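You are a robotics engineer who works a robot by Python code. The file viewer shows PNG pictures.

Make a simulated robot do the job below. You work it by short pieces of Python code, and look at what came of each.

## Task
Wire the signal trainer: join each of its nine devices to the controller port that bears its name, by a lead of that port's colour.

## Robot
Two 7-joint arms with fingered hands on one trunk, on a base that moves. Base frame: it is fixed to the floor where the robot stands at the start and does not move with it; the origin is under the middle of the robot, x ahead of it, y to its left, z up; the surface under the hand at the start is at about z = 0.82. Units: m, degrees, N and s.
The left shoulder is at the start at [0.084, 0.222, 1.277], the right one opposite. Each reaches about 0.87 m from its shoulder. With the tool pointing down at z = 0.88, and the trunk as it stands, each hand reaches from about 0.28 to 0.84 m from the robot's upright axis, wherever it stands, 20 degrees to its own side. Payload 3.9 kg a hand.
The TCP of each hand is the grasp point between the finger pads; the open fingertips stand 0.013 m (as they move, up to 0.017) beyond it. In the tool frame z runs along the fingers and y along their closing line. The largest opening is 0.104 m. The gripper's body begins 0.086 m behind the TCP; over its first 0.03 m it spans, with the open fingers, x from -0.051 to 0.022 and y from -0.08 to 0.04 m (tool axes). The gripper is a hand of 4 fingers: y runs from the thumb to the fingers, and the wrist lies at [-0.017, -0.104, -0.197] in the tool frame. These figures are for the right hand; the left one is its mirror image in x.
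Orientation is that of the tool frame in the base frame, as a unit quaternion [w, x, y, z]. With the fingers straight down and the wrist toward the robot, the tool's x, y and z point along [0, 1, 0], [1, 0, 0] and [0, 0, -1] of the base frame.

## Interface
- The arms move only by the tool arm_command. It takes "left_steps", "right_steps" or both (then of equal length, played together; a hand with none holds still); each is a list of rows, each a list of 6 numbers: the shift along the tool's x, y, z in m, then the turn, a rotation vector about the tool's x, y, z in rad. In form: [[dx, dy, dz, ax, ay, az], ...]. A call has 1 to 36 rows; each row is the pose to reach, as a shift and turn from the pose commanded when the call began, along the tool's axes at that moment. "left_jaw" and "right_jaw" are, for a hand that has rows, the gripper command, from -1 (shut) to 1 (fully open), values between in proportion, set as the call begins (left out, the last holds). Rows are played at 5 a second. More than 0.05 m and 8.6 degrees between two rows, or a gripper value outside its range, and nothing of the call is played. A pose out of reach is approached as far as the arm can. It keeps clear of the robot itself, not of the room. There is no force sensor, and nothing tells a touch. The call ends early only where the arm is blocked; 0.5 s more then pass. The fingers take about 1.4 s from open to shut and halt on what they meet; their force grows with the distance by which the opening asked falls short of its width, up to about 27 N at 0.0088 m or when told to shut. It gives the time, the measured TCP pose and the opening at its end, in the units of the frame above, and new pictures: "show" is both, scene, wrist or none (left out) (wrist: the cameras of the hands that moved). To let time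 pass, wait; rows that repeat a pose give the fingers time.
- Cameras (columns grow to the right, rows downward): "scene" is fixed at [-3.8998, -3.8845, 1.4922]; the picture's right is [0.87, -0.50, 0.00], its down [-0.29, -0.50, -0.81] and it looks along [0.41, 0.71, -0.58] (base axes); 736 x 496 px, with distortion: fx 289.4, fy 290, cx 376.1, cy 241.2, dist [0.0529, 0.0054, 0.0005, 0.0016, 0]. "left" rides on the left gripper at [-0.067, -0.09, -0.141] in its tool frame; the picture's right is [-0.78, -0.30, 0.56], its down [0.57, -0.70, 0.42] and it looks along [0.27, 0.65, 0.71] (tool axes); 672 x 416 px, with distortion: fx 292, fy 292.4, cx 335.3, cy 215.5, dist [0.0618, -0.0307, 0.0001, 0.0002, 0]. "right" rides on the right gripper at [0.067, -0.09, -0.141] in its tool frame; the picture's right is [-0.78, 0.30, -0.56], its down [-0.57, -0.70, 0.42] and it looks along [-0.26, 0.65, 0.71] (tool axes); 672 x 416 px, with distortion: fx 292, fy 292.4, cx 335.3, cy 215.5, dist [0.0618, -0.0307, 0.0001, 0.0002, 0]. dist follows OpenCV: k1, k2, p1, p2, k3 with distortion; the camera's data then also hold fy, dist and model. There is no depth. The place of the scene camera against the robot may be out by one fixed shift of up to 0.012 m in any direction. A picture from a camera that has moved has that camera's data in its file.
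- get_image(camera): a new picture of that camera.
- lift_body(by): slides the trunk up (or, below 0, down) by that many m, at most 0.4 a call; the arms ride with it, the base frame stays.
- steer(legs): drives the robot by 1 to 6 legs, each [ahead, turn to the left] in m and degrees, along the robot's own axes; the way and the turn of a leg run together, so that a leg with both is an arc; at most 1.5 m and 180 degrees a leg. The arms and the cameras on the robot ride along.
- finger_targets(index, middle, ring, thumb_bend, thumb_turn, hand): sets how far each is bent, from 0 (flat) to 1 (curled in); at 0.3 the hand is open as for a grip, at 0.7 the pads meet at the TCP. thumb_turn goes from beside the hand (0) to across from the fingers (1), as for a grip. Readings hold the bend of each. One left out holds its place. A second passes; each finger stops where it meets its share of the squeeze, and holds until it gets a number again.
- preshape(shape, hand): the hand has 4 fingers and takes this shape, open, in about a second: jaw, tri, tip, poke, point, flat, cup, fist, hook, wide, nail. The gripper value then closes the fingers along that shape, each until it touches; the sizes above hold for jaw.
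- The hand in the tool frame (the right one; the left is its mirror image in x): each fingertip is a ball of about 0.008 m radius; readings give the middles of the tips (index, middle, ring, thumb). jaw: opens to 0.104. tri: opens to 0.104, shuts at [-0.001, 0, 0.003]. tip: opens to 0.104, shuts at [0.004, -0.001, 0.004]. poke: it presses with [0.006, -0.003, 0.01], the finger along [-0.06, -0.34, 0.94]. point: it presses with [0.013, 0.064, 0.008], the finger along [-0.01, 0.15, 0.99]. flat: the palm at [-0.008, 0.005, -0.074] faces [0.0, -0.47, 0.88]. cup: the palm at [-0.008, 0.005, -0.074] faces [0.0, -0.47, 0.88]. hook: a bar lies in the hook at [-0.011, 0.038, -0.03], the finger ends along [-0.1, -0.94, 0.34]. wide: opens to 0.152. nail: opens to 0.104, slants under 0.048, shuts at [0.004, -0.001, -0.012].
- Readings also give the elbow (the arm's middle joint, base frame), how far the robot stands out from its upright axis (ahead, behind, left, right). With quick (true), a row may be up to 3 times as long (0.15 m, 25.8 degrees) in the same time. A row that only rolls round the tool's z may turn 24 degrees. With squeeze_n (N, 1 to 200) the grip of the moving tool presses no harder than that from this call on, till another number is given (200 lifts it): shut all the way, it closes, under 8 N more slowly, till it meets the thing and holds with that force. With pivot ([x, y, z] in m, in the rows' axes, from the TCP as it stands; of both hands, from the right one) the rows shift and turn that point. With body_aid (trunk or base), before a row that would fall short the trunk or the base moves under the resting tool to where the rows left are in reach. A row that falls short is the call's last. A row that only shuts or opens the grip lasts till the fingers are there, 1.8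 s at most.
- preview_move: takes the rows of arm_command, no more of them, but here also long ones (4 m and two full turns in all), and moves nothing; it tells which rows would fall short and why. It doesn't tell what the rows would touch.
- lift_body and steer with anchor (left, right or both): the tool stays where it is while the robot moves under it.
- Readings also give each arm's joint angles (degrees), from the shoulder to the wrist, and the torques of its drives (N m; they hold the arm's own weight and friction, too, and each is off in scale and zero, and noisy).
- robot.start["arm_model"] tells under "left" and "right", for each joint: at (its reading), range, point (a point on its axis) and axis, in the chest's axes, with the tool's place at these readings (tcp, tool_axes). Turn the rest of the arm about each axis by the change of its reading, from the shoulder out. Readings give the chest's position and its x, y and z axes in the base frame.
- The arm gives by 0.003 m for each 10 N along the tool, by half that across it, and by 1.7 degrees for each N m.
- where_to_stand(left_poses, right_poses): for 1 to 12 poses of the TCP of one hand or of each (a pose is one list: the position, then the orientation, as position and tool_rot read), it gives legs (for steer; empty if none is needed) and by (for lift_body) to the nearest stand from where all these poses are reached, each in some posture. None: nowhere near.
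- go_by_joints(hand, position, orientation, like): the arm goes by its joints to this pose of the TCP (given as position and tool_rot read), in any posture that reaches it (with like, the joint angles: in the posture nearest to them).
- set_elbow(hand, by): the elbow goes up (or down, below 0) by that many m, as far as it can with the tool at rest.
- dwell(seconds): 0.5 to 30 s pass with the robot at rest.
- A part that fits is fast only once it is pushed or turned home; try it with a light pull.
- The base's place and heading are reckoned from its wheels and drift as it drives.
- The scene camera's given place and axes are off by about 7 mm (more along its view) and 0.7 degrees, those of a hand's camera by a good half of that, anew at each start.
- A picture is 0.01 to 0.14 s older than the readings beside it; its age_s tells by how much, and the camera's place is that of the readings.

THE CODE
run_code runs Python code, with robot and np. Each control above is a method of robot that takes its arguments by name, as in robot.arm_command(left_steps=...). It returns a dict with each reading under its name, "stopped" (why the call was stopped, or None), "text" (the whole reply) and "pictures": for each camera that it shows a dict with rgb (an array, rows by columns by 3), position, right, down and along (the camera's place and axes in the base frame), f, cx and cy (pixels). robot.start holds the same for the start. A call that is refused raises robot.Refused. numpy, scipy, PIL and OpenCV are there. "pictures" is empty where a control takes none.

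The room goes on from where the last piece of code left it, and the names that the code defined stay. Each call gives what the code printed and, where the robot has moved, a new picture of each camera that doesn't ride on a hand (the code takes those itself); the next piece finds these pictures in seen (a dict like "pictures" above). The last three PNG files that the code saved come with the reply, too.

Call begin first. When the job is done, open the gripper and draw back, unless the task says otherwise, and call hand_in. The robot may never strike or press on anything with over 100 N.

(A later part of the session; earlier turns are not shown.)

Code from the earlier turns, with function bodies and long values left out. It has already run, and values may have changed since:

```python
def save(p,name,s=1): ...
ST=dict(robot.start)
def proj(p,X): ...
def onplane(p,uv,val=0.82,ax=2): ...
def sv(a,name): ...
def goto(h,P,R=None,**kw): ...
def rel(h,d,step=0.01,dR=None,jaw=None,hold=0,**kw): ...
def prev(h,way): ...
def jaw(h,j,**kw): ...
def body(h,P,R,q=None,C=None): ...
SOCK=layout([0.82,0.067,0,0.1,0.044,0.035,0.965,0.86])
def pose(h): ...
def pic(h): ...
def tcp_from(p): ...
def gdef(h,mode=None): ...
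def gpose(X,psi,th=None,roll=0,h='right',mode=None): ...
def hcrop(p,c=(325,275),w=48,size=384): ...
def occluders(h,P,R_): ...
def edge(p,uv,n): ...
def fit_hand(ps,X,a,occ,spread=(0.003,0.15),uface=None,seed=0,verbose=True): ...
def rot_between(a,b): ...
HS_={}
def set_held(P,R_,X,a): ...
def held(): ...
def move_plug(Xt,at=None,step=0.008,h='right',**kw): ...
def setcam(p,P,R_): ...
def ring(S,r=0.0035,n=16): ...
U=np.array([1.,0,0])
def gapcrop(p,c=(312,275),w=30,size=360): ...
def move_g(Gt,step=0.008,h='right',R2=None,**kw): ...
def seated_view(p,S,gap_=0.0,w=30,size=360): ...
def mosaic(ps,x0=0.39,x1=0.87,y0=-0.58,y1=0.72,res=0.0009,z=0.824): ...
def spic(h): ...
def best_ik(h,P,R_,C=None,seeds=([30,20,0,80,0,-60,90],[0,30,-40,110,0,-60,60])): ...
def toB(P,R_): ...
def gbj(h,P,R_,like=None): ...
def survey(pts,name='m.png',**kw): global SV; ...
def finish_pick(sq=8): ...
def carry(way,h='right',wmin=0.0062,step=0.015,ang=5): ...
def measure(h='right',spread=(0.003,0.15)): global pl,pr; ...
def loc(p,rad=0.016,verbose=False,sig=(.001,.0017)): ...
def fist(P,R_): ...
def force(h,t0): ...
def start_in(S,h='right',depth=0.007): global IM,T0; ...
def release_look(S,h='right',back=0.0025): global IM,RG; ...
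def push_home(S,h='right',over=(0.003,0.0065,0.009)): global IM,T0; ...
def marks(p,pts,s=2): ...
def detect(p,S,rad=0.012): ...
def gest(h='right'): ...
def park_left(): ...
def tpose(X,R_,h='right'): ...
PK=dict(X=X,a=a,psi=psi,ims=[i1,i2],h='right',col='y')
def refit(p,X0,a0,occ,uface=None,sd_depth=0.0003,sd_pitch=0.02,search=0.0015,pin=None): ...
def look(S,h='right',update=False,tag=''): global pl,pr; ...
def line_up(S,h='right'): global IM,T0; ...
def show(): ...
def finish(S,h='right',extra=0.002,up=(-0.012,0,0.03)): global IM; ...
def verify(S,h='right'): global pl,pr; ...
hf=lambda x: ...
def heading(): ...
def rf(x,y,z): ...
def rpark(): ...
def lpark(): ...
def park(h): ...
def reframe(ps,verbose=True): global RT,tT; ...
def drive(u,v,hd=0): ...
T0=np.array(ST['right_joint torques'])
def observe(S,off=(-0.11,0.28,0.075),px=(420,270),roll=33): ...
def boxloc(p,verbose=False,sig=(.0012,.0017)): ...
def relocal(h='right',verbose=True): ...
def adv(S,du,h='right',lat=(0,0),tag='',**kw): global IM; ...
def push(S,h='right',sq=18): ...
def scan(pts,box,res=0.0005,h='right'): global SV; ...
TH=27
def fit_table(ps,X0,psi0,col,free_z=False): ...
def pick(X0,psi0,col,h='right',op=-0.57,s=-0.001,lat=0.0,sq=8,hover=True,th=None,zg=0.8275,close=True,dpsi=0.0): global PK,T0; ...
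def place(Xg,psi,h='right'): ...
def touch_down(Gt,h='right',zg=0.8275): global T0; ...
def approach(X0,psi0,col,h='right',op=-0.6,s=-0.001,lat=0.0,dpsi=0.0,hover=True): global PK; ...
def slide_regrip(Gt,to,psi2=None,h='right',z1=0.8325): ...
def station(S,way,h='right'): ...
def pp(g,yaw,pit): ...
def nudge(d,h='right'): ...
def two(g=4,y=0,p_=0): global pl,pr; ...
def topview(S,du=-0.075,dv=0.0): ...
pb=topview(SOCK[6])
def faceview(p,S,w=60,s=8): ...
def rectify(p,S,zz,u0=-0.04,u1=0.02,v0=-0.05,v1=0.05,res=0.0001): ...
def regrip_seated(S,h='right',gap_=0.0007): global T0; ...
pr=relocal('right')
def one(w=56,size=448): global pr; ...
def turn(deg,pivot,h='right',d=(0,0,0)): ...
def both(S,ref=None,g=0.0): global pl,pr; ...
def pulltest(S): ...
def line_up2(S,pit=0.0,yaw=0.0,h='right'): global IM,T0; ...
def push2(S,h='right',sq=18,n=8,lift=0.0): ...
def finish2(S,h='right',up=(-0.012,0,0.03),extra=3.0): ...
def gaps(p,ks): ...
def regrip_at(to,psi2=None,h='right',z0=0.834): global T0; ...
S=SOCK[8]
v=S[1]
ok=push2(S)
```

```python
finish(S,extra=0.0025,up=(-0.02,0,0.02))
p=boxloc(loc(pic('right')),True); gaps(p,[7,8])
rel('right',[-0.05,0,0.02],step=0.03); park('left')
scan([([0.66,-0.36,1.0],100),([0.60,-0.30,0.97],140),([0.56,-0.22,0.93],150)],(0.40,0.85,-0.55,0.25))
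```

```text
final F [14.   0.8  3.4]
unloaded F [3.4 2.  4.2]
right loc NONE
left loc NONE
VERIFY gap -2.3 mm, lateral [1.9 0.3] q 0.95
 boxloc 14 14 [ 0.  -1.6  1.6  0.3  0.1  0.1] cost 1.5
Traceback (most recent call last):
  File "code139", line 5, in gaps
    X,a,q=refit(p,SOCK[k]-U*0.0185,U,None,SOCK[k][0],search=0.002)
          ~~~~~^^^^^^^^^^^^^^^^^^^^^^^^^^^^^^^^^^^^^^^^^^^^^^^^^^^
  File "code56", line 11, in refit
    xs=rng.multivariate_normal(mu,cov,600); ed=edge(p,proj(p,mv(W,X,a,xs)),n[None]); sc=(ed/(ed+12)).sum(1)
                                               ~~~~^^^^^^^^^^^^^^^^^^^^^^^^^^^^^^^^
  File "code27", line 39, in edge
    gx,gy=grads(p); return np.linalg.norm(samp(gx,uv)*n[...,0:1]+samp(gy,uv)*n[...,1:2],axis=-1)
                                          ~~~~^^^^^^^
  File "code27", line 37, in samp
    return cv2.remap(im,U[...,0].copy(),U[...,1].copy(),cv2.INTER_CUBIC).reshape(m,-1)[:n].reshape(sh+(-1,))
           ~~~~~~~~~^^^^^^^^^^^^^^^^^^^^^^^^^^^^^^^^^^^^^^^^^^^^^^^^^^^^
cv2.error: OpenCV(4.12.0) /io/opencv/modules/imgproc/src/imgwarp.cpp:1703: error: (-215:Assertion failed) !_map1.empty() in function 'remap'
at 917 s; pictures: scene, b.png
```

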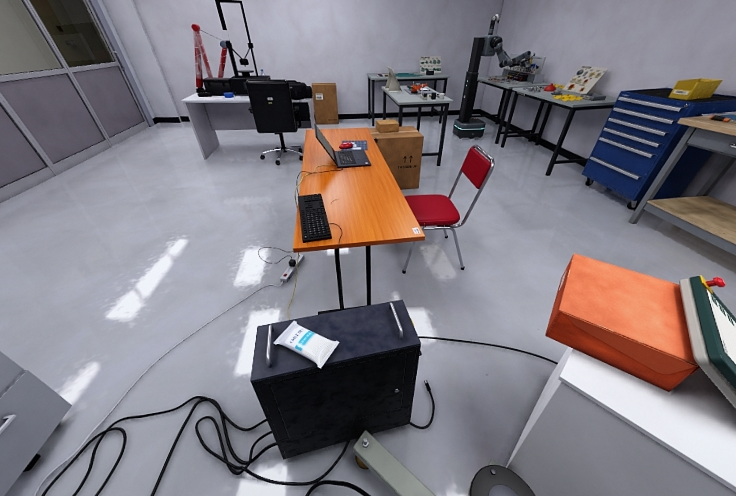

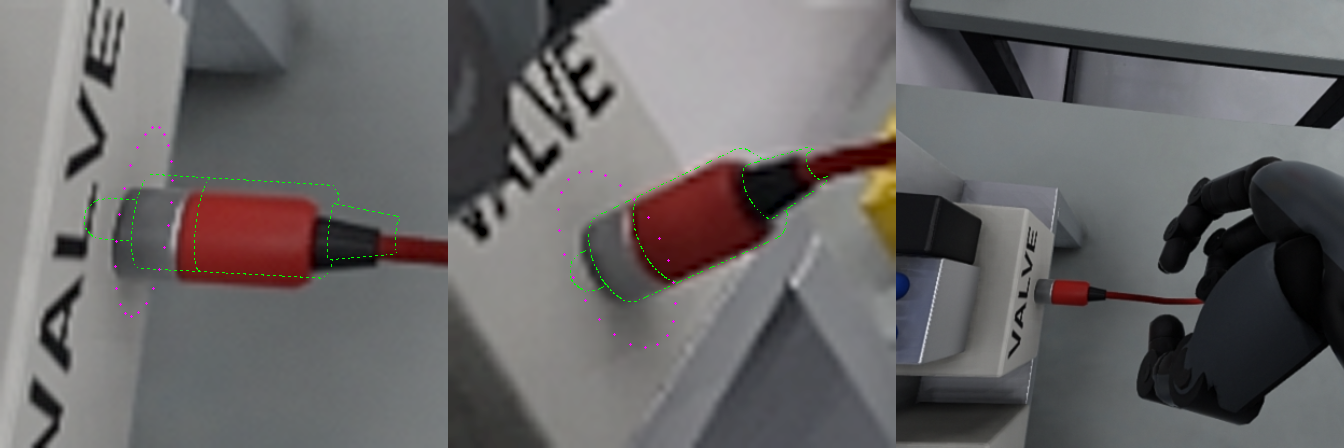

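```python
pa=topview(SOCK[8]); X,a,q=refit(pa,SOCK[8]-U*0.0165,U,None,SOCK[8][0]+0.003,search=0.002); d=X+a*0.0185-SOCK[8]; print(d*1000,q)
pa=dict(pa); pa['position']=pa['position']-d*[1,1,0]+[-0.0007,0,0]
sv(np.hstack([rectify(pa,SOCK[8],0.965),rectify(pb,SOCK[6],0.965)]),'a.png')
rel('right',[-0.05,0,0.02],step=0.03); park('left')
scan([([0.66,-0.36,1.0],100),([0.60,-0.30,0.97],140),([0.56,-0.22,0.93],150)],(0.40,0.85,-0.55,0.25))
```

```text
[ 1.654   0.2479 -0.0802] 0.9712643678160919
at 928 s; pictures: scene, a.png, m.png
```

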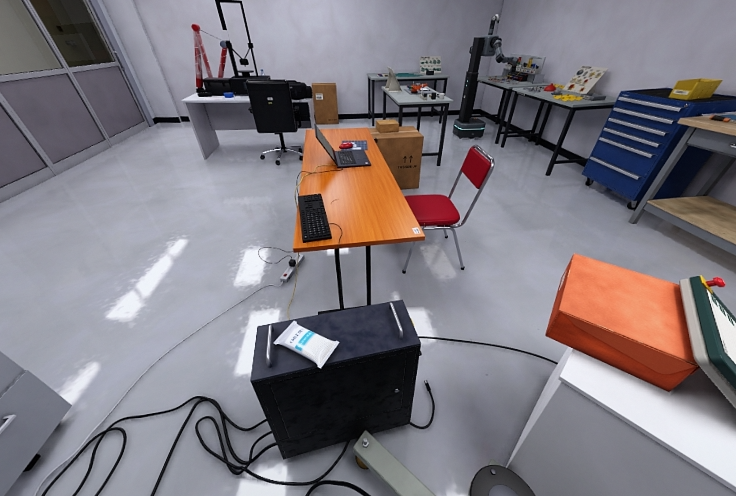

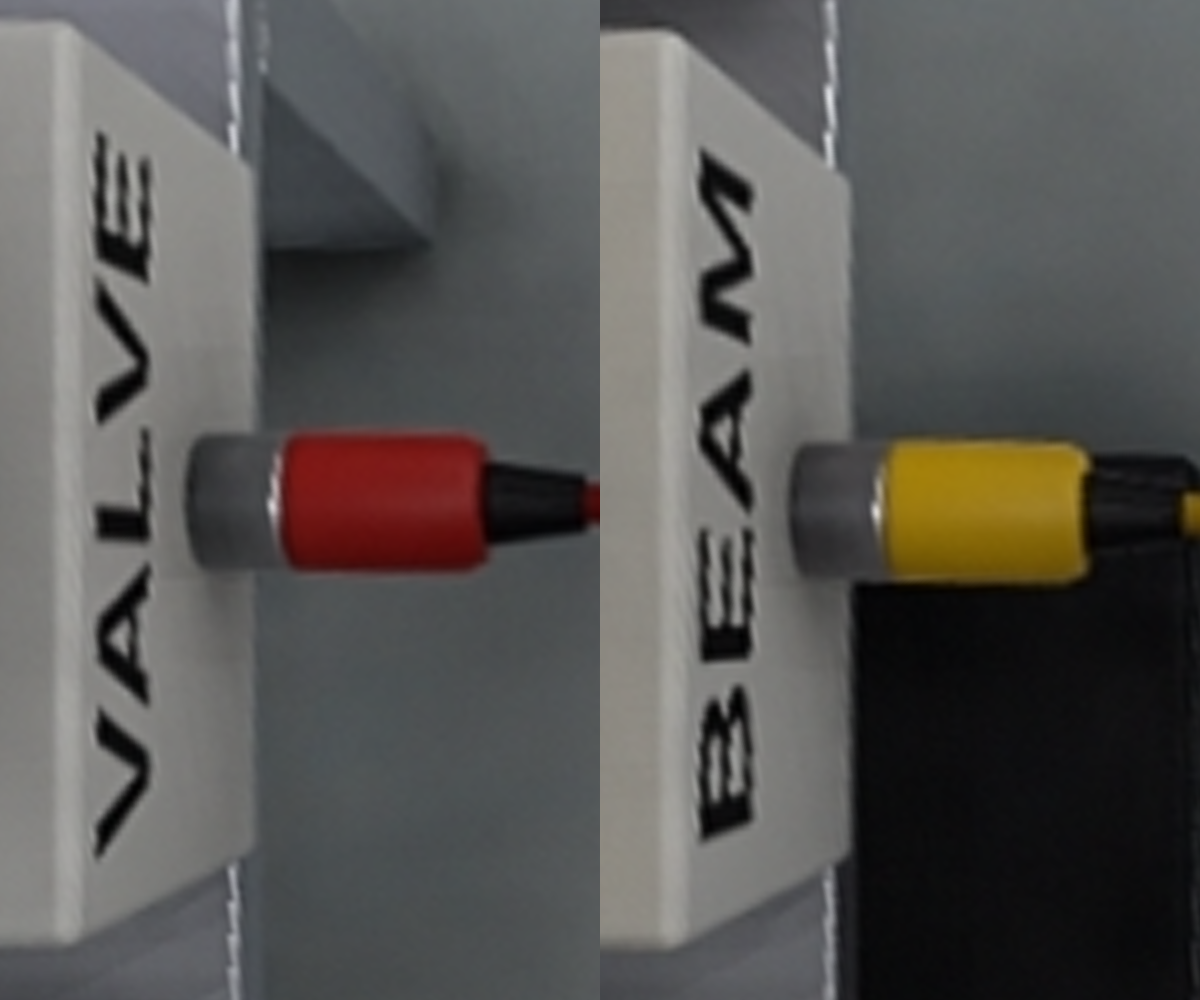

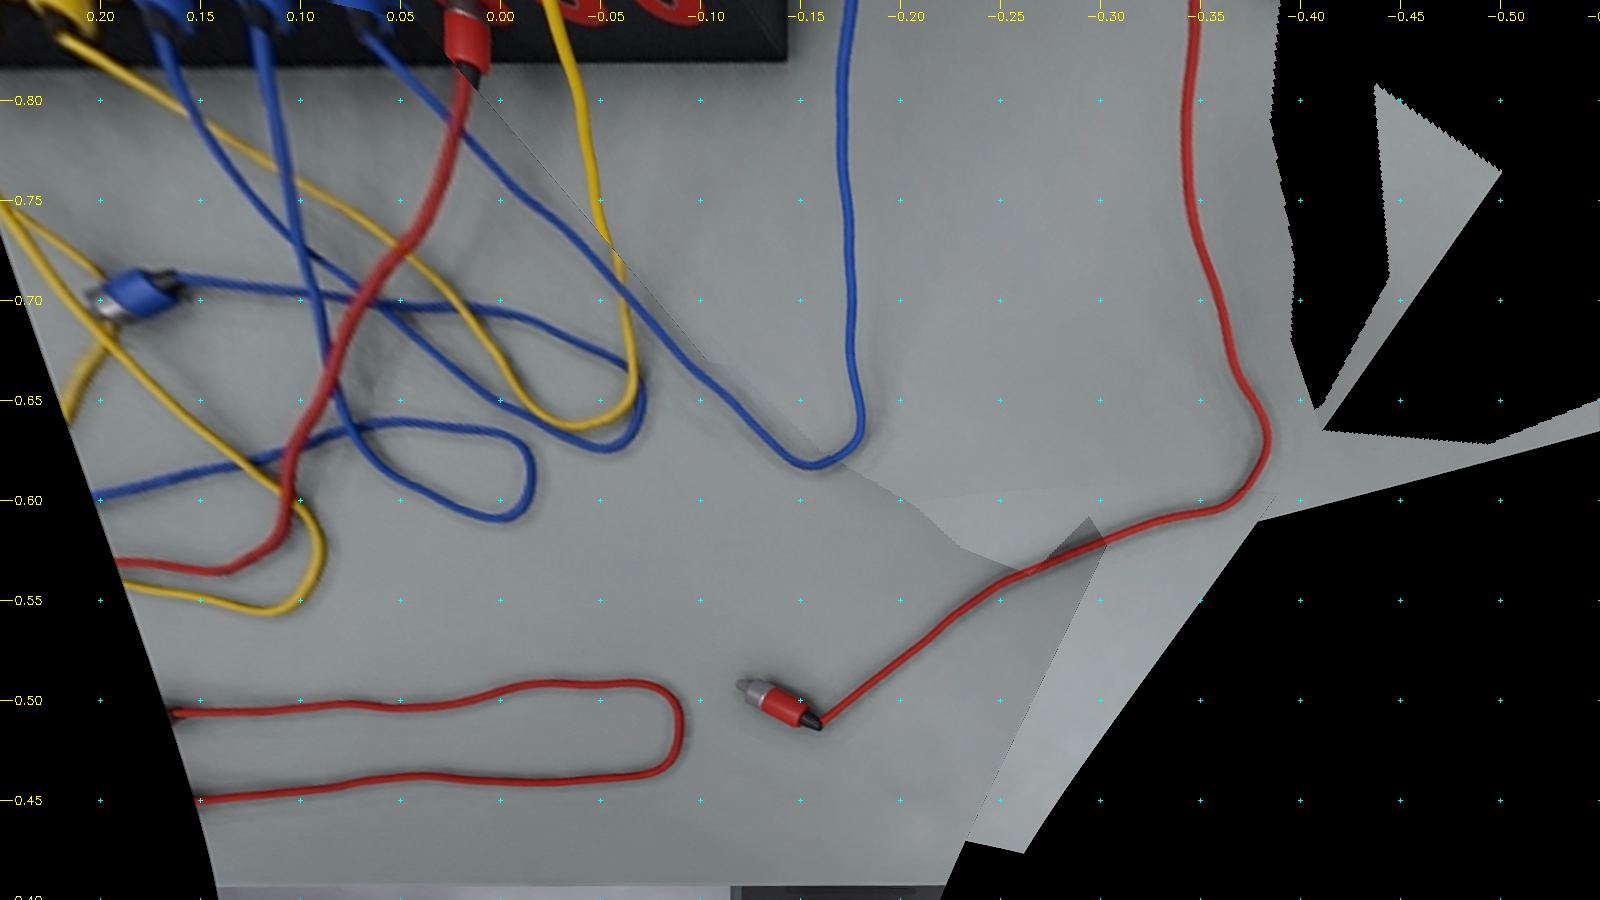

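```python
goto('right',*gpose([0.62,-0.25,0.97],110,10,0),step=0.04,ang=8); park('right')
drive(0.175,0.17,0)
ps=[pic('left'),pic('right')]; reframe(ps)
print(prev('right',[gpose([0.60,-0.15,0.93],70,20,0),gpose([0.48,-0.177,0.872],62,TH,0),gpose([0.497,-0.142,0.828],62,TH,0)]))
print(prev('right',[gpose([0.60,0.1,0.93],90,20,0),gpose([0.495,0.14,0.872],95,TH,0),gpose([0.492,0.18,0.828],95,TH,0),gpose([0.448,0.175,0.828],95,TH,0)]))
goto('right',*gpose([0.58,-0.17,0.92],70,20,0),step=0.04,ang=8)
pick((0.497,-0.142),62,'r',op=-0.57)
```

```text
drove [[0.0, 89.85], [0.18, 0.0], [0.0, -89.07]] None [0.1751 0.1691 1.3327] 2.2754922257453267
reframe [ 0.1327  0.8262 -0.2269] [4, 5] cost 1.3
stand [0.1752 0.17   1.3327] heading 2.0
every row is in reach
right fingertips at the last pose, as now bent (base frame): [[0.418, -0.331, 0.825], [0.379, -0.329, 0.849], [0.359, -0.334, 0.848], [0.392, -0.299, 0.827]]
every row is in reach
right fingertips at the last pose, as now bent (base frame): [[0.496, -0.008, 0.825], [0.463, -0.027, 0.849], [0.449, -0.043, 0.848], [0.457, 0.004, 0.826]]
 2nd fit [0.5 0.8 0. ]
plug at [ 0.4946 -0.1411  0.8268] psi 62.5
  z 0.8275 read 0.8297 F [ 1.7 -0.6 -4.9]
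down [-47.  13.  -6. 119.   4. -33.  54.]
width 0.0105 0.0079 [0.0081, 0.0086, -0.0115] [-0.0001, -0.0158, -0.0127]
at 948 s; pictures: scene, a.png
```

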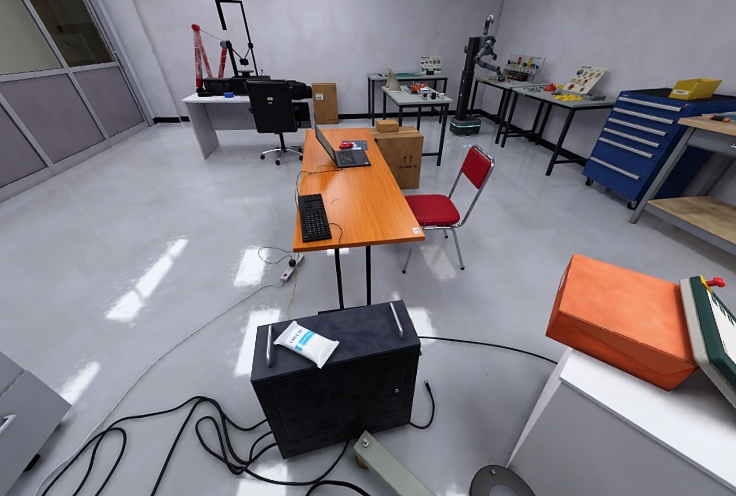

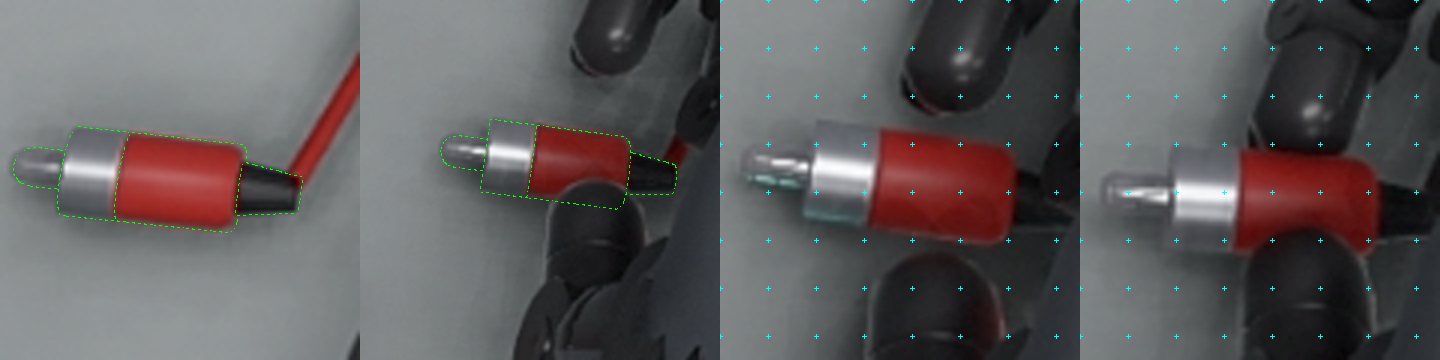

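```python
S=SOCK[16]; v=S[1]
station(S,[([0.54,-0.11,0.875],58,0),([0.64,-0.04,0.90],35,10),([0.73,-0.03,0.90],5,20),([0.752,-0.05,0.888],-2,20),([0.752,v,0.868],-3,20)])
```

```text
[0.54, -0.11, 0.875] 0.0079 [-42  11 -11 124  -8 -45  67]
[0.64, -0.04, 0.9] 0.0077 [-16  14 -23 115 -17 -78 106]
[0.73, -0.03, 0.9] 0.0077 [  6  12 -23  97  -7 -92 137]
[0.752, -0.05, 0.888] 0.0077 [ 10  11 -20  90  -7 -90 141]
[0.752, np.float64(-0.065), 0.868] 0.0077 [ 10  12 -20  87  -6 -87 143]
obs [0.7744 0.0698 0.9155] zmin 0.897 umax 0.820 gap 0.079
left [  40.    3.  -20.   40.  117.  -59. -104.]
right loc [16, 17] [ 0.  -0.7  0.   0.2  0.1  0.4] res 0.03
left loc [17] [-1.7 -0.8  0.3  0.8 -1.1  0. ] res 0.03
 plug [ 0.7517 -0.0628  0.8652] yaw 0.2 pitch 3.5 tip [ 0.7762 -0.0627  0.8667] [(174, 211), (87, 100)] rms 0.54 sd [0.0539 0.0491 0.0875 0.1872 0.3704]
  in grip (along,side,down) mm [ 0.5368 -2.2966  2.5795] angles [-4.3644 -2.2567]
at 959 s; pictures: scene, a.png
```

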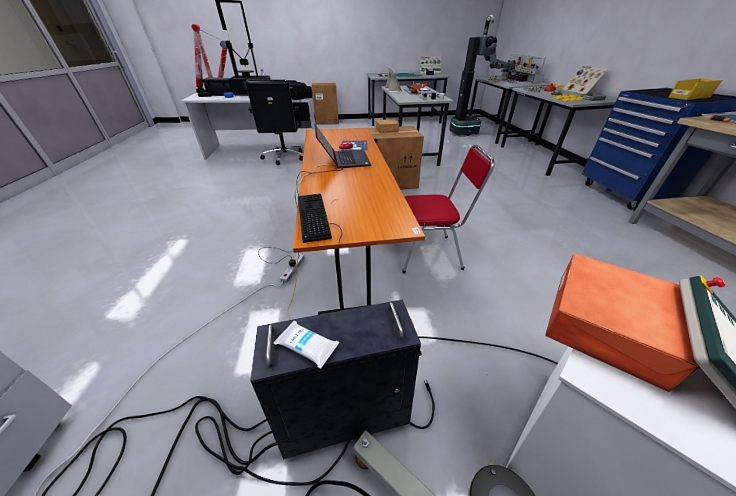

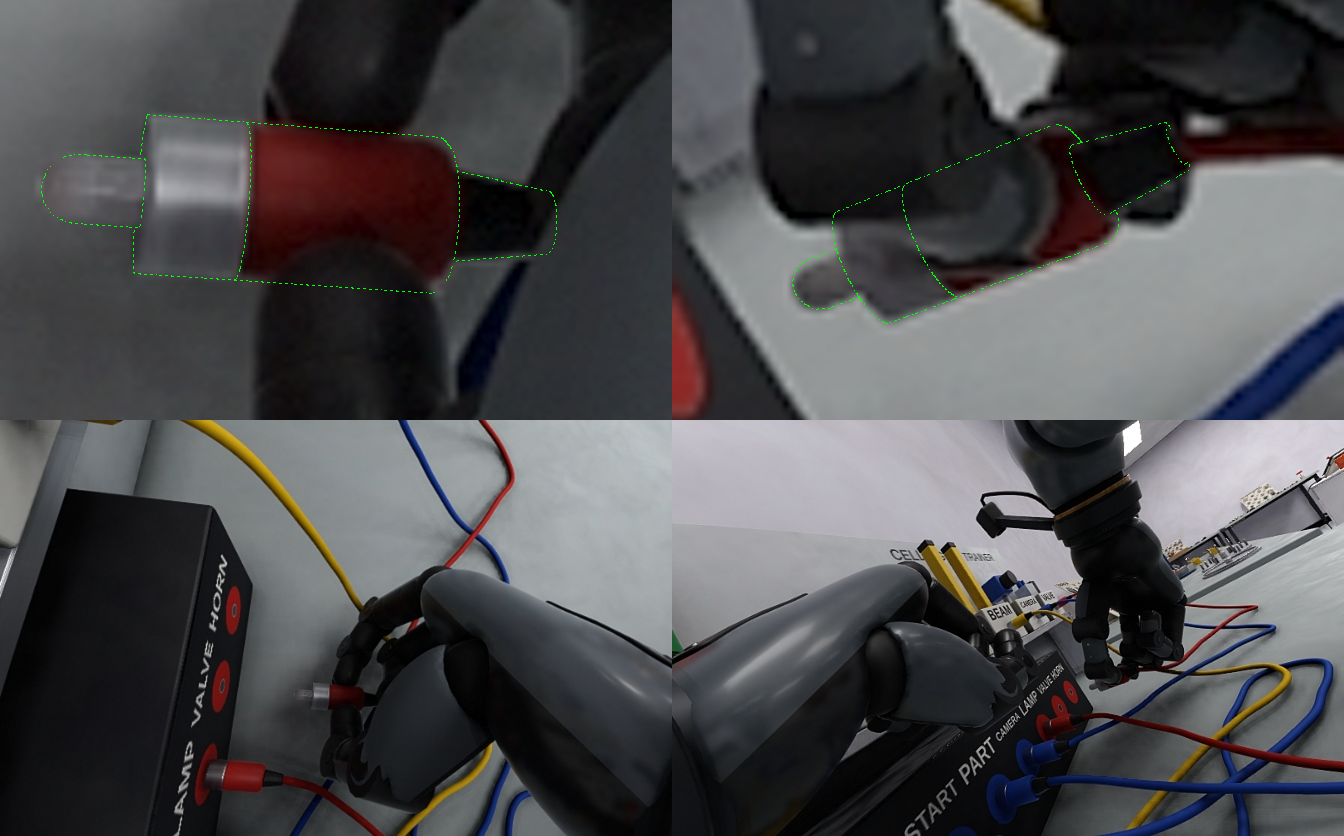

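```python
line_up2(S,1.0,-1.5)
ok=push2(S); print(ok)
save(pr,'b.png',2)
```

```text
pre lm [] slip [ 0. -0. -0.] yaw -1.4 pitch 1.0 tipc-sock [-8.4  0.4  0.3] gap 14.4 w 0.0077 q 0.88
 cmd 3.0 F [ 2.9  0.6 -0.3] lm [] slip [-0.5  0.   0.1] yaw -1.7 pitch 1.0 tipc-sock [-0.1  0.5  1. ] gap 6.1 w 0.0075 q 0.86
 cmd 6.0 F [ 4.9  1.3 -0.4] lm [] slip [-0.9 -0.2  0.1] yaw 0.0 pitch 0.9 tipc-sock [1.2 1.  0.9] gap 4.8 w 0.0069 q 0.84
 cmd 8.4 F [7.5 2.5 0.3] lm [] slip [-1.1 -0.3  0.2] yaw 2.4 pitch 0.8 tipc-sock [2.2 1.6 0.6] gap 3.8 w 0.0053 q 0.81
      gap by reading 4.3
F [5.2 3.  1.5] w 0.0053 None
 cmd 10.8 F [8.1 2.7 1.5] lm [] slip [-0.1 -0.1  0. ] yaw 0.7 pitch 0.9 tipc-sock [3.4 1.6 1.2] gap 2.6 w 0.005 q 0.83
      gap by reading 4.7
 cmd 13.2 F [10.   2.5  1.9] lm [] slip [-0.4 -0.   0.1] yaw 1.7 pitch 1.0 tipc-sock [4.7 2.2 1. ] gap 1.3 w 0.005 q 0.79
      gap by reading 2.7
 cmd 15.6 F [9.4 3.5 0.7] lm [] slip [-0.5 -0.   0.1] yaw 1.2 pitch 1.0 tipc-sock [6.  2.1 0.4] gap 0.0 w 0.005 q 0.77
      gap by reading 1.1
True
at 967 s; pictures: scene, a.png, b.png
```

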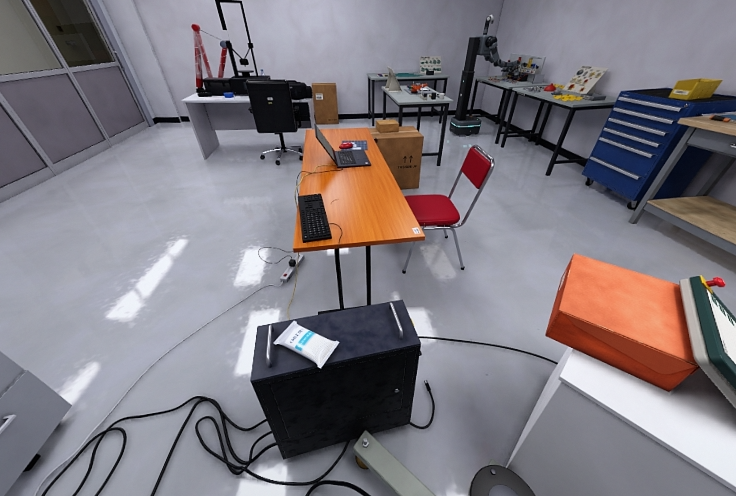

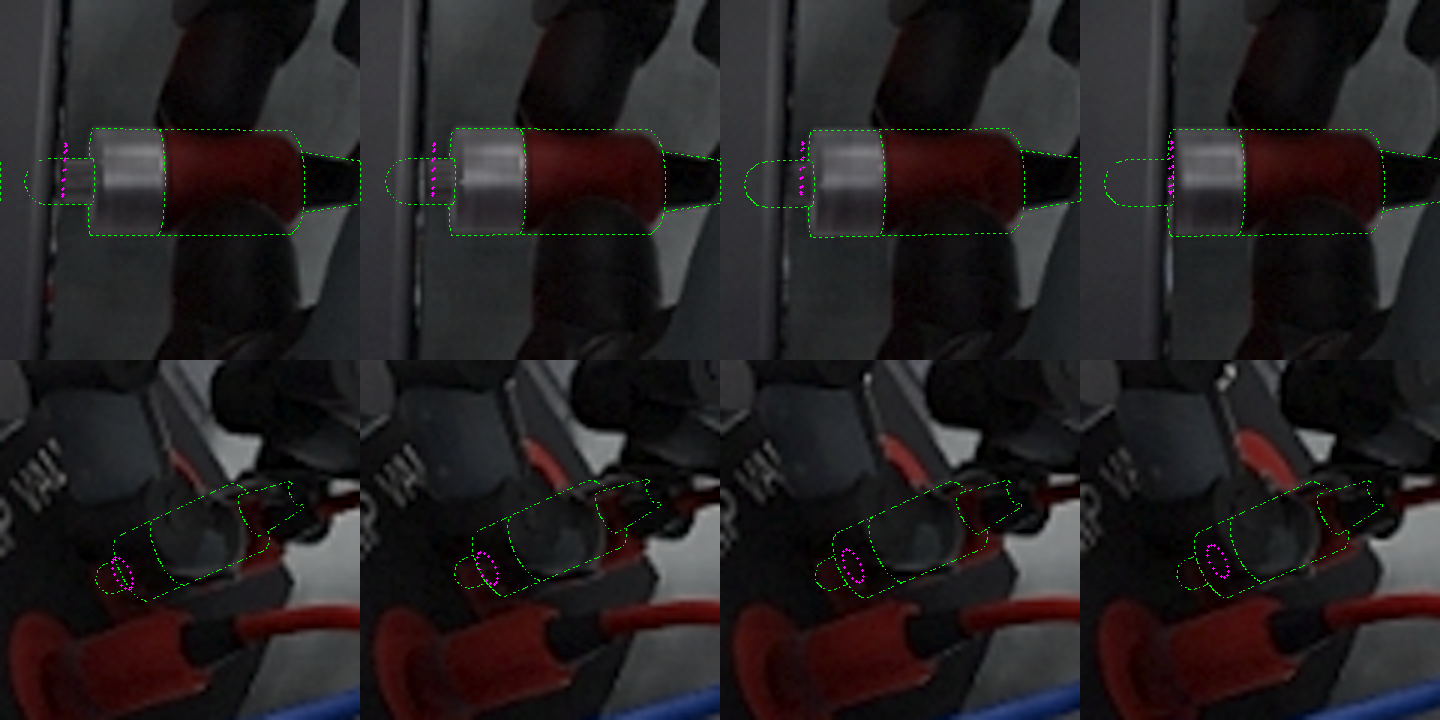

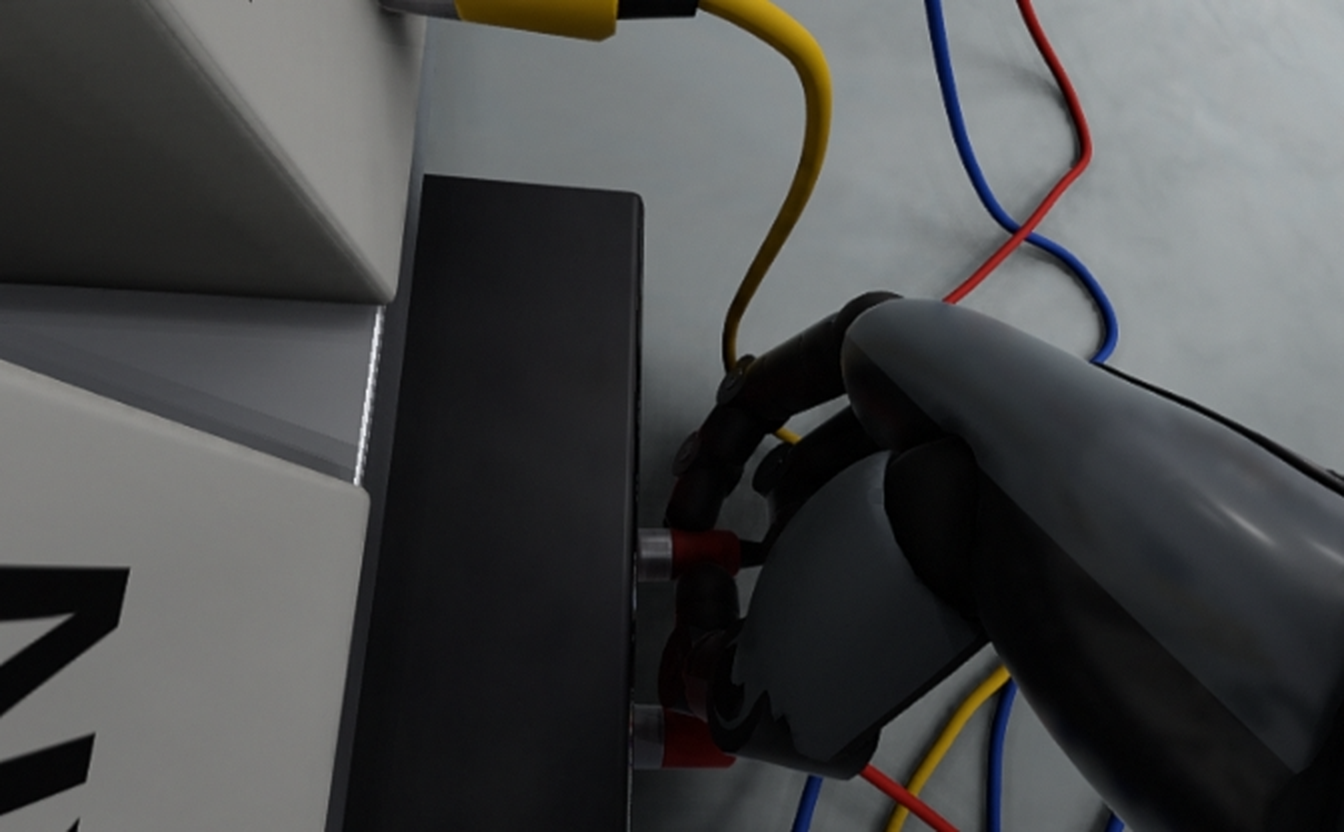

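```python
def relview(S,ref,h='right'):
    p=pic(h); occ=occluders(h,*tcp_from(p))
    X,a,q=refit(p,*held(),occ,None,search=0.003); Xn,an,qn=refit(p,SOCK[ref]-U*0.0185+(X-S+U*0.0185)*[0.5,0,0],U,occ,None,search=0.002)
    print('   rel gap %.1f'%((Xn[0]-X[0])*1000),'yaw %.1f'%np.degrees(np.arctan2(a[1],a[0])),'q %.2f %.2f'%(q,qn))
    return rectify(p,(S+SOCK[ref])/2,S[2],-0.035,0.01,-0.035,0.035,0.000125)
ims=[relview(S,15)]
for k in range(2):
    nudge([2.2,0,0]); ims.append(relview(S,15))
sv((255*(np.hstack(ims)/255.)**0.7).astype(np.uint8),'a.png')
```

```text
rel gap 0.3 yaw 1.1 q 0.62 0.48
F [9.4 3.7 0.6] w 0.0053
   rel gap -2.3 yaw 1.0 q 0.57 0.37
F [13.9  2.9  0.3] w 0.0054
   rel gap -3.1 yaw 1.4 q 0.55 0.30
at 968 s; pictures: scene, a.png
```

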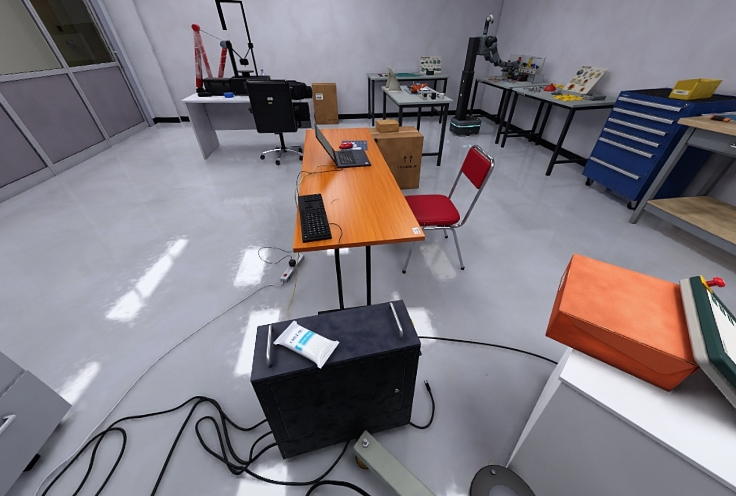

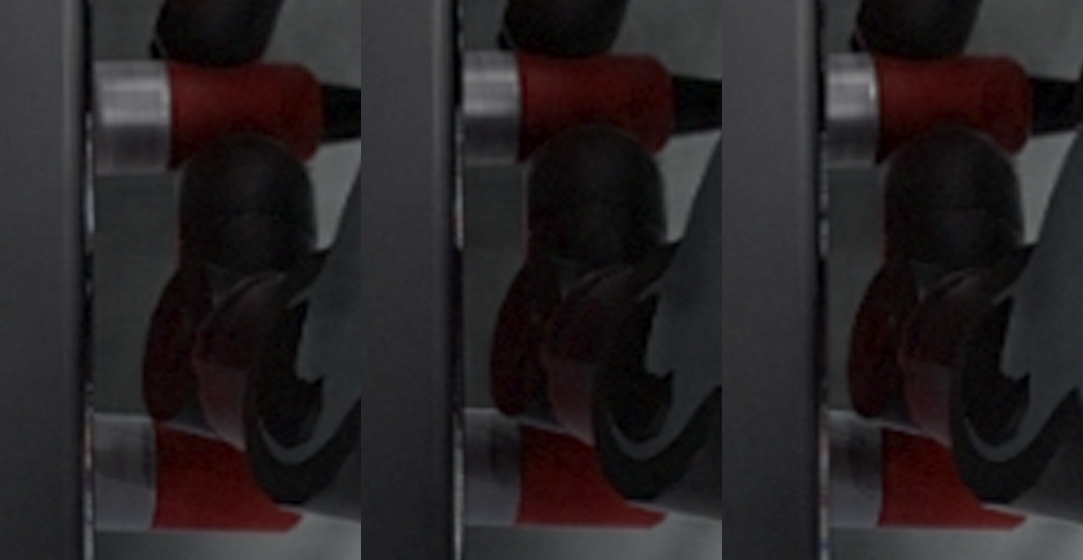

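```python
finish(S,extra=0.001)
gaps(pr,[15,16])
```

```text
final F [14.6  3.1  0.5]
unloaded F [4.6 3.4 0.3]
right loc [17] [ 0.8 -1.8  0.2  0.5  0.4  0.2] res 0.02
left loc NONE
VERIFY gap 0.7 mm, lateral [ 0.3 -0.1] q 0.92
15 gap 1.3 front lat [ 0.1 -0.1] yaw -1.7 q 0.77
16 gap 0.7 front lat [ 0.4 -0.1] yaw 0.2 q 0.92
at 974 s; pictures: scene, b.png
```

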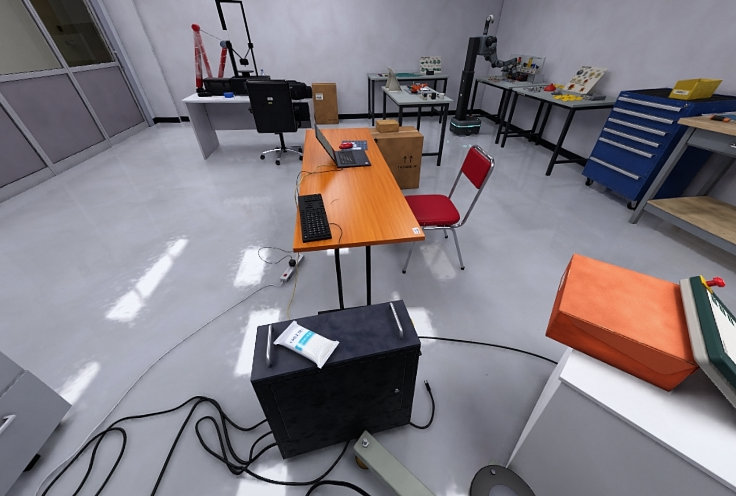

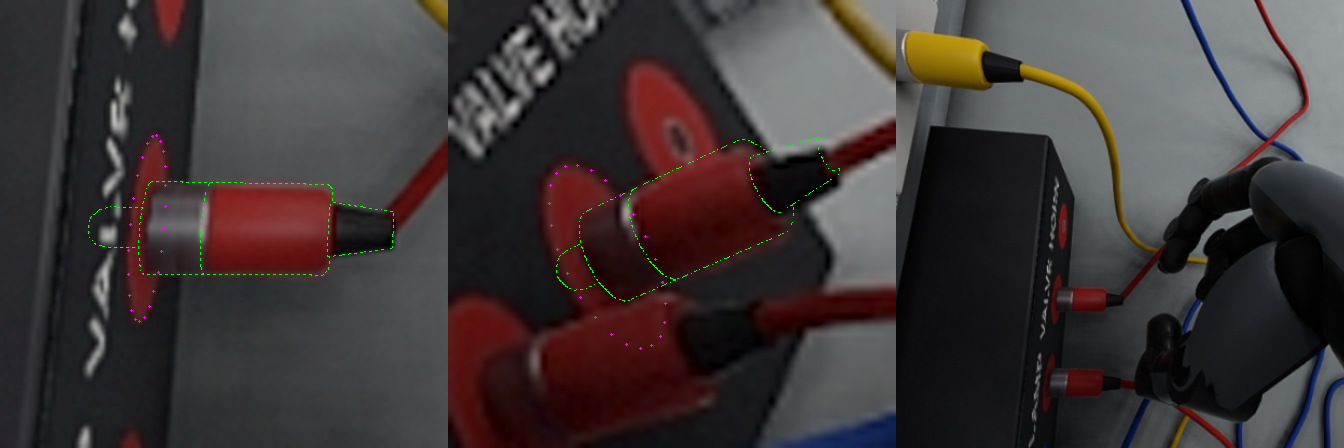

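```python
rel('right',[-0.05,0.02,0.03],step=0.03)
pr=loc(pic('right'),verbose=True); pl=loc(pic('left'),verbose=True); save(pr,'a.png',2); save(pl,'b.png',2)
V1,V2=pr,pl
P,R_=gpose([0.803,-0.109,0.863],-4,None,20)
```

```text
right loc [17] [ 0.7 -2.   0.2  0.6  0.4  0.3] res 0.02
left loc NONE
at 975 s; pictures: scene, a.png, b.png
```

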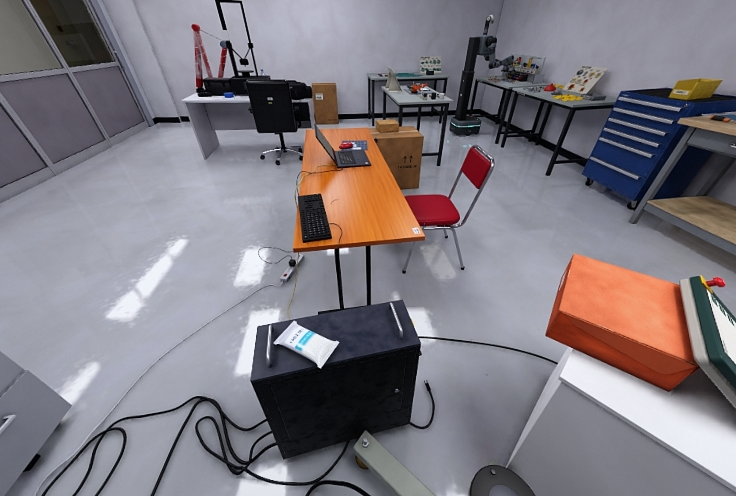

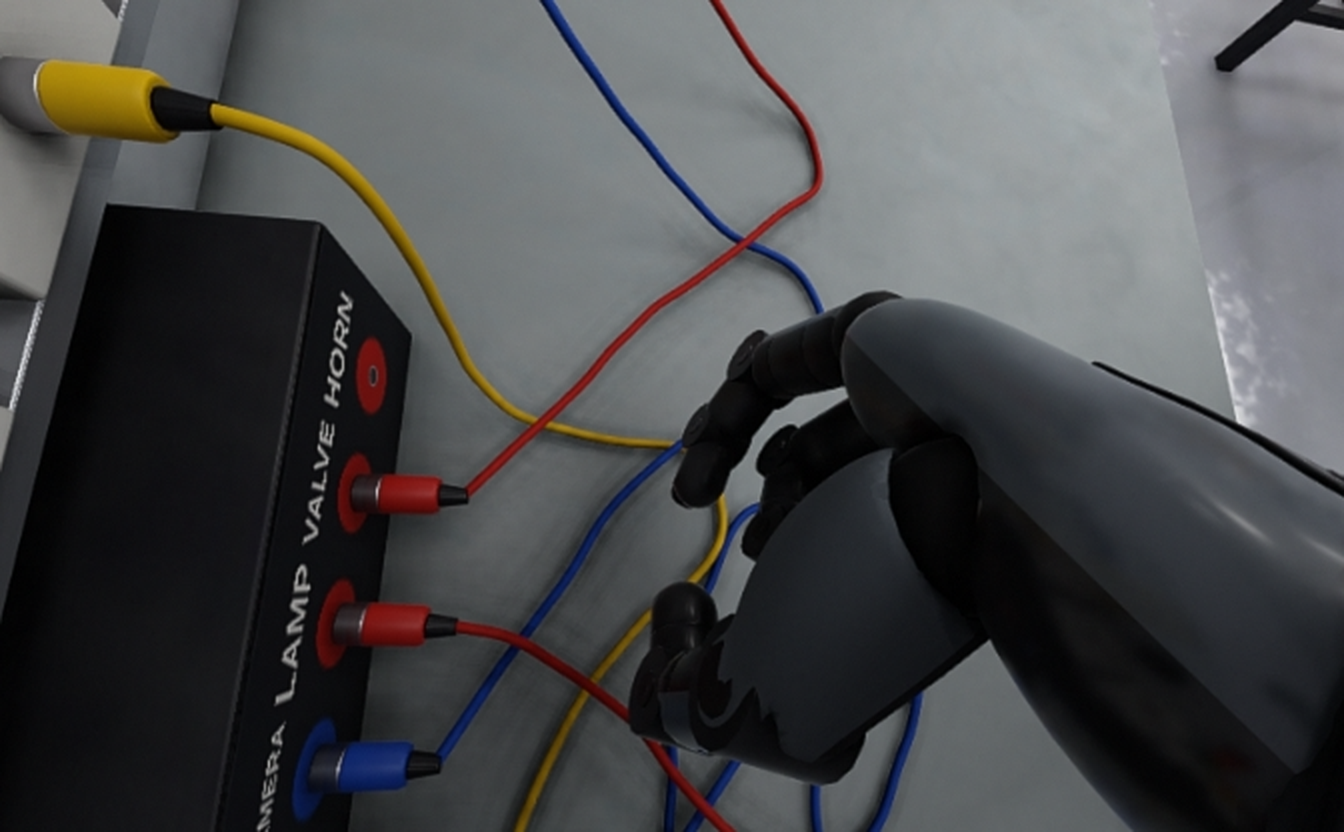

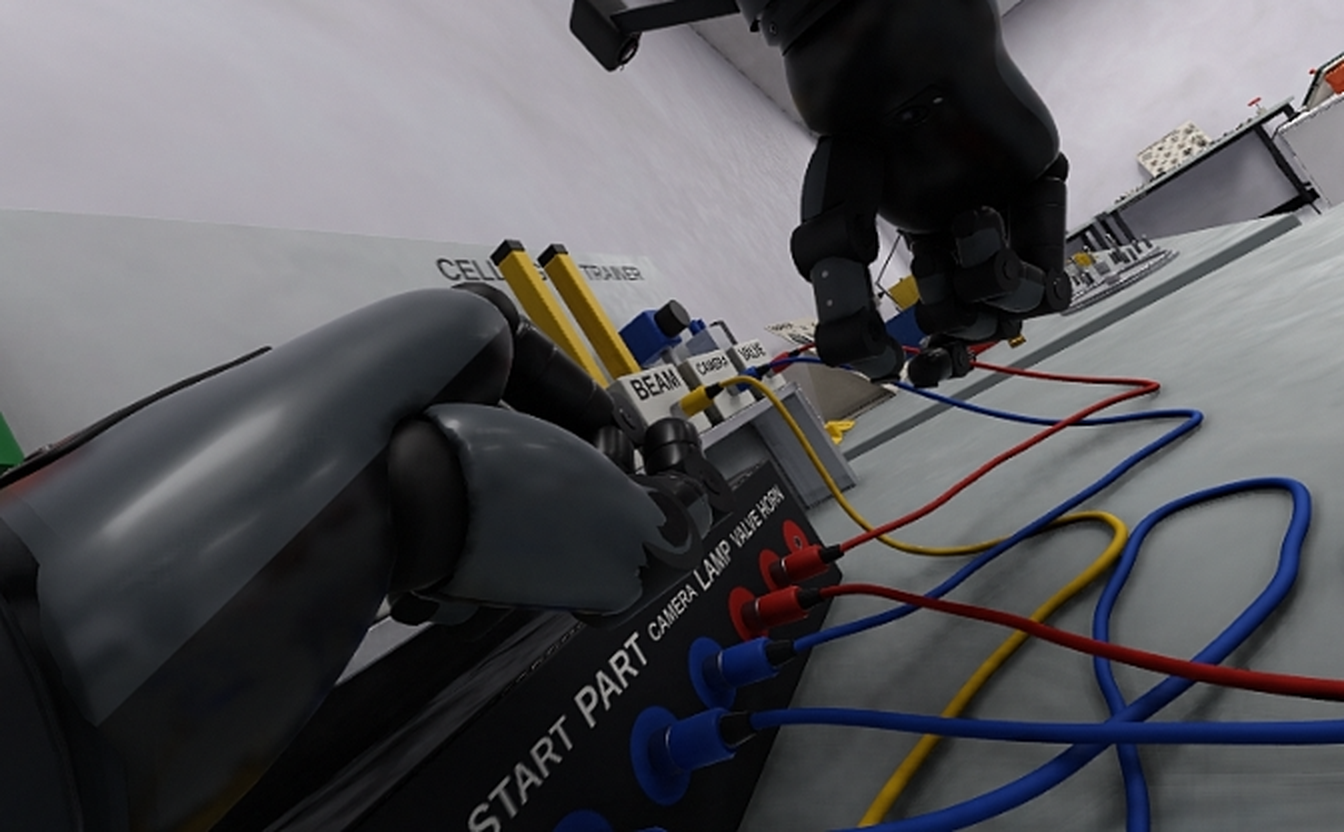

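```python
def rayof(p,uv):
    A=onplane(p,np.array(uv,float),0.82); return p['position'],(A-p['position'])/np.linalg.norm(A-p['position'])
def tri_curve(p1,pts1,p2,pts2):
    c2=np.array(pts2,float)/2; t=np.linspace(0,len(c2)-1,400); c2=np.c_[np.interp(t,range(len(c2)),c2[:,0]),np.interp(t,range(len(c2)),c2[:,1])]
    out=[]
    for uv in pts1:
        o,d=rayof(p1,np.array(uv)/2); W=o+np.linspace(0.05,0.35,600)[:,None]*d; W=W[W[:,2]>0.82]; q=proj(p2,W); D=np.linalg.norm(q[:,None]-c2[None],axis=2).min(1); k=D.argmin(); out.append(W[k]); print(uv,W[k].round(3),'%.1f'%D[k])
    return np.array(out)
YC=tri_curve(V1,[(218,115),(290,138),(340,168),(390,222),(425,282),(455,340),(480,382),(520,415),(600,438),(660,444)],V2,[(722,386),(742,380),(765,392),(790,422),(820,465),(845,505),(880,535),(920,551),(970,550),(1010,540),(1060,521),(1100,515)])
RC=tri_curve(V1,[(470,492),(540,422),(600,362),(660,303),(745,243)],V2,[(840,550),(880,532),(920,514),(980,472),(1050,431),(1100,406),(1155,386)])
B=body('right',*gpose([0.803,-0.109,0.863],-4,None,20)); print(B.round(3))
```

```text
(218, 115) [ 0.818 -0.133  0.963] 0.1
(290, 138) [ 0.805 -0.132  0.96 ] 0.1
(340, 168) [ 0.798 -0.132  0.95 ] 0.0
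(390, 222) [ 0.793 -0.131  0.931] 0.1
(425, 282) [ 0.789 -0.124  0.91 ] 0.2
(455, 340) [ 0.786 -0.117  0.88 ] 0.0
(480, 382) [ 0.781 -0.108  0.86 ] 0.2
(520, 415) [ 0.768 -0.101  0.839] 0.2
(600, 438) [ 0.734 -0.096  0.823] 0.1
(660, 444) [ 0.706 -0.095  0.822] 0.2
(470, 492) [ 0.781 -0.066  0.857] 0.3
(540, 422) [ 0.758 -0.096  0.85 ] 0.2
(600, 362) [ 0.735 -0.125  0.845] 0.1
(660, 303) [ 0.709 -0.155  0.842] 0.3
(745, 243) [ 0.668 -0.191  0.837] 0.2
[[ 0.807 -0.119  0.843  0.01 ]
 [ 0.811 -0.091  0.854  0.01 ]
 [ 0.788 -0.151  0.86   0.012]
 [ 0.768 -0.166  0.892  0.015]
 [ 0.732 -0.142  0.879  0.015]
 [ 0.754 -0.115  0.859  0.012]
 [ 0.799 -0.077  0.903  0.015]
 [ 0.769 -0.082  0.944  0.03 ]
 [ 0.745 -0.125  0.928  0.04 ]
 [ 0.739 -0.092  0.983  0.04 ]
 [ 0.727 -0.062  1.055  0.05 ]
 [ 0.82  -0.096  1.029  0.03 ]]
at 975 s; pictures: none, as the robot has not moved
```

```python
jaw('right',-0.85)
ims=[]
def shot(): 
    a=pic('right')['rgb']; b=pic('left')['rgb']; ims.append(np.vstack([a[40:340,180:480],b[130:330,300:500].repeat(3,0).repeat(3,1)[::2,::2]]))
goto('right',*gpose([0.745,-0.088,0.89],-4,None,20),step=0.02); T0=np.array(ST['right_joint torques']); shot()
HS_['P'],HS_['R']=pose('right'); relocal('right')
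for w in ([0.79,-0.088,0.889],[0.793,-0.112,0.878],[0.795,-0.125,0.858],[0.797,-0.135,0.845]):
    move_g(w,0.006); print(w,force('right',T0).round(1)); shot()
sv(np.hstack(ims),'a.png')
```

```text
right loc [17] [-0.2 -0.6 -0.   0.2 -0.1  0.1] res 0.01
 reloc shift mm [ 0.2441 -0.5892 -0.0328]
[0.79, -0.088, 0.889] [ 1.  -0.1  0.7]
[0.793, -0.112, 0.878] [ 2.  -0.7 -0.7]
[0.795, -0.125, 0.858] [ 2.5 -0.8 -1.4]
[0.797, -0.135, 0.845] [ 1.5 -1.1 -2.1]
at 984 s; pictures: scene, a.png
```

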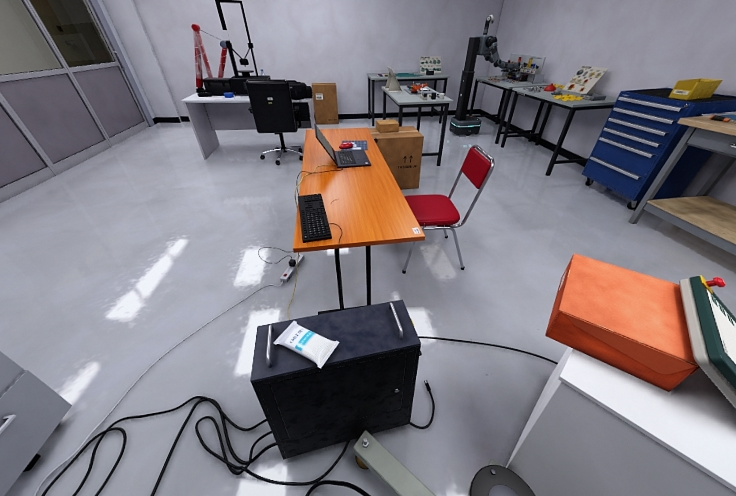

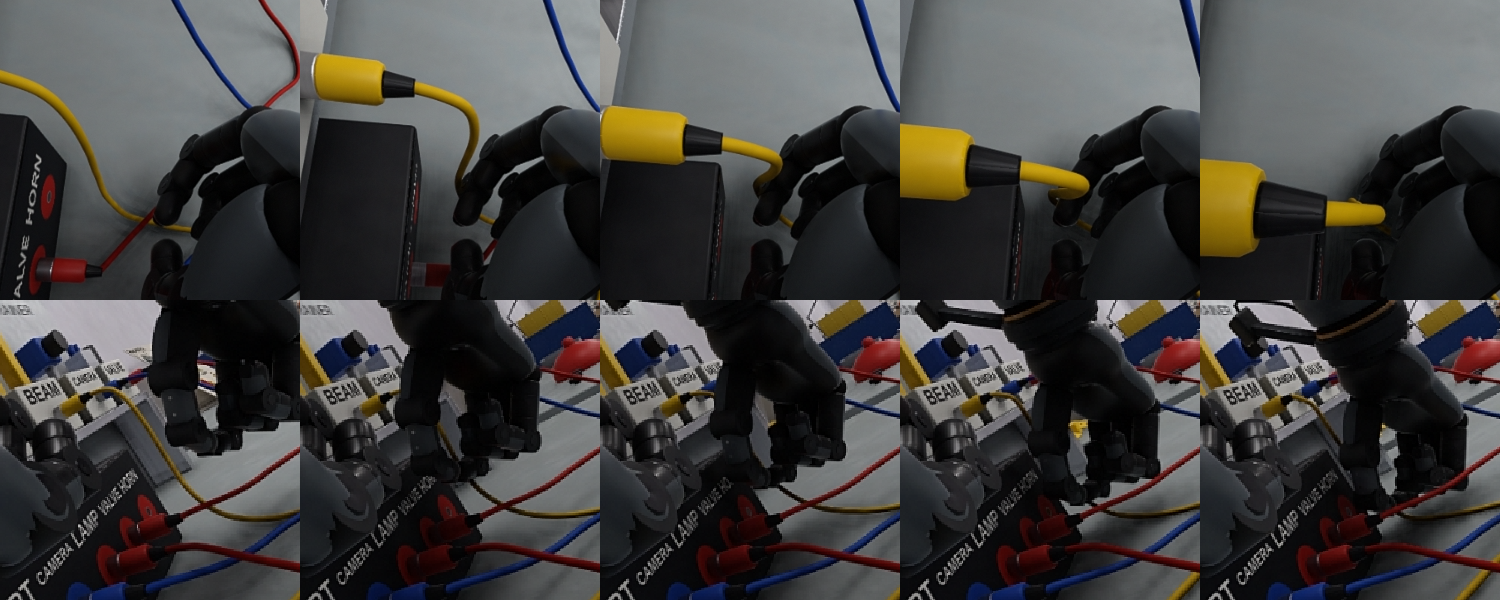

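```python
for w in ([0.79,-0.125,0.862],[0.78,-0.112,0.88],[0.74,-0.09,0.895]): move_g(w,0.008)
rel('right',[-0.03,0.03,0.025],step=0.02)
V1=loc(pic('right'),verbose=True); V2=loc(pic('left'),verbose=True); save(V1,'a.png',2); save(V2,'b.png',2)
```

```text
right loc [17] [ 1.9 -0.2  0.4  0.1  0.8  0.1] res 0.02
left loc NONE
at 989 s; pictures: scene, a.png, b.png
```

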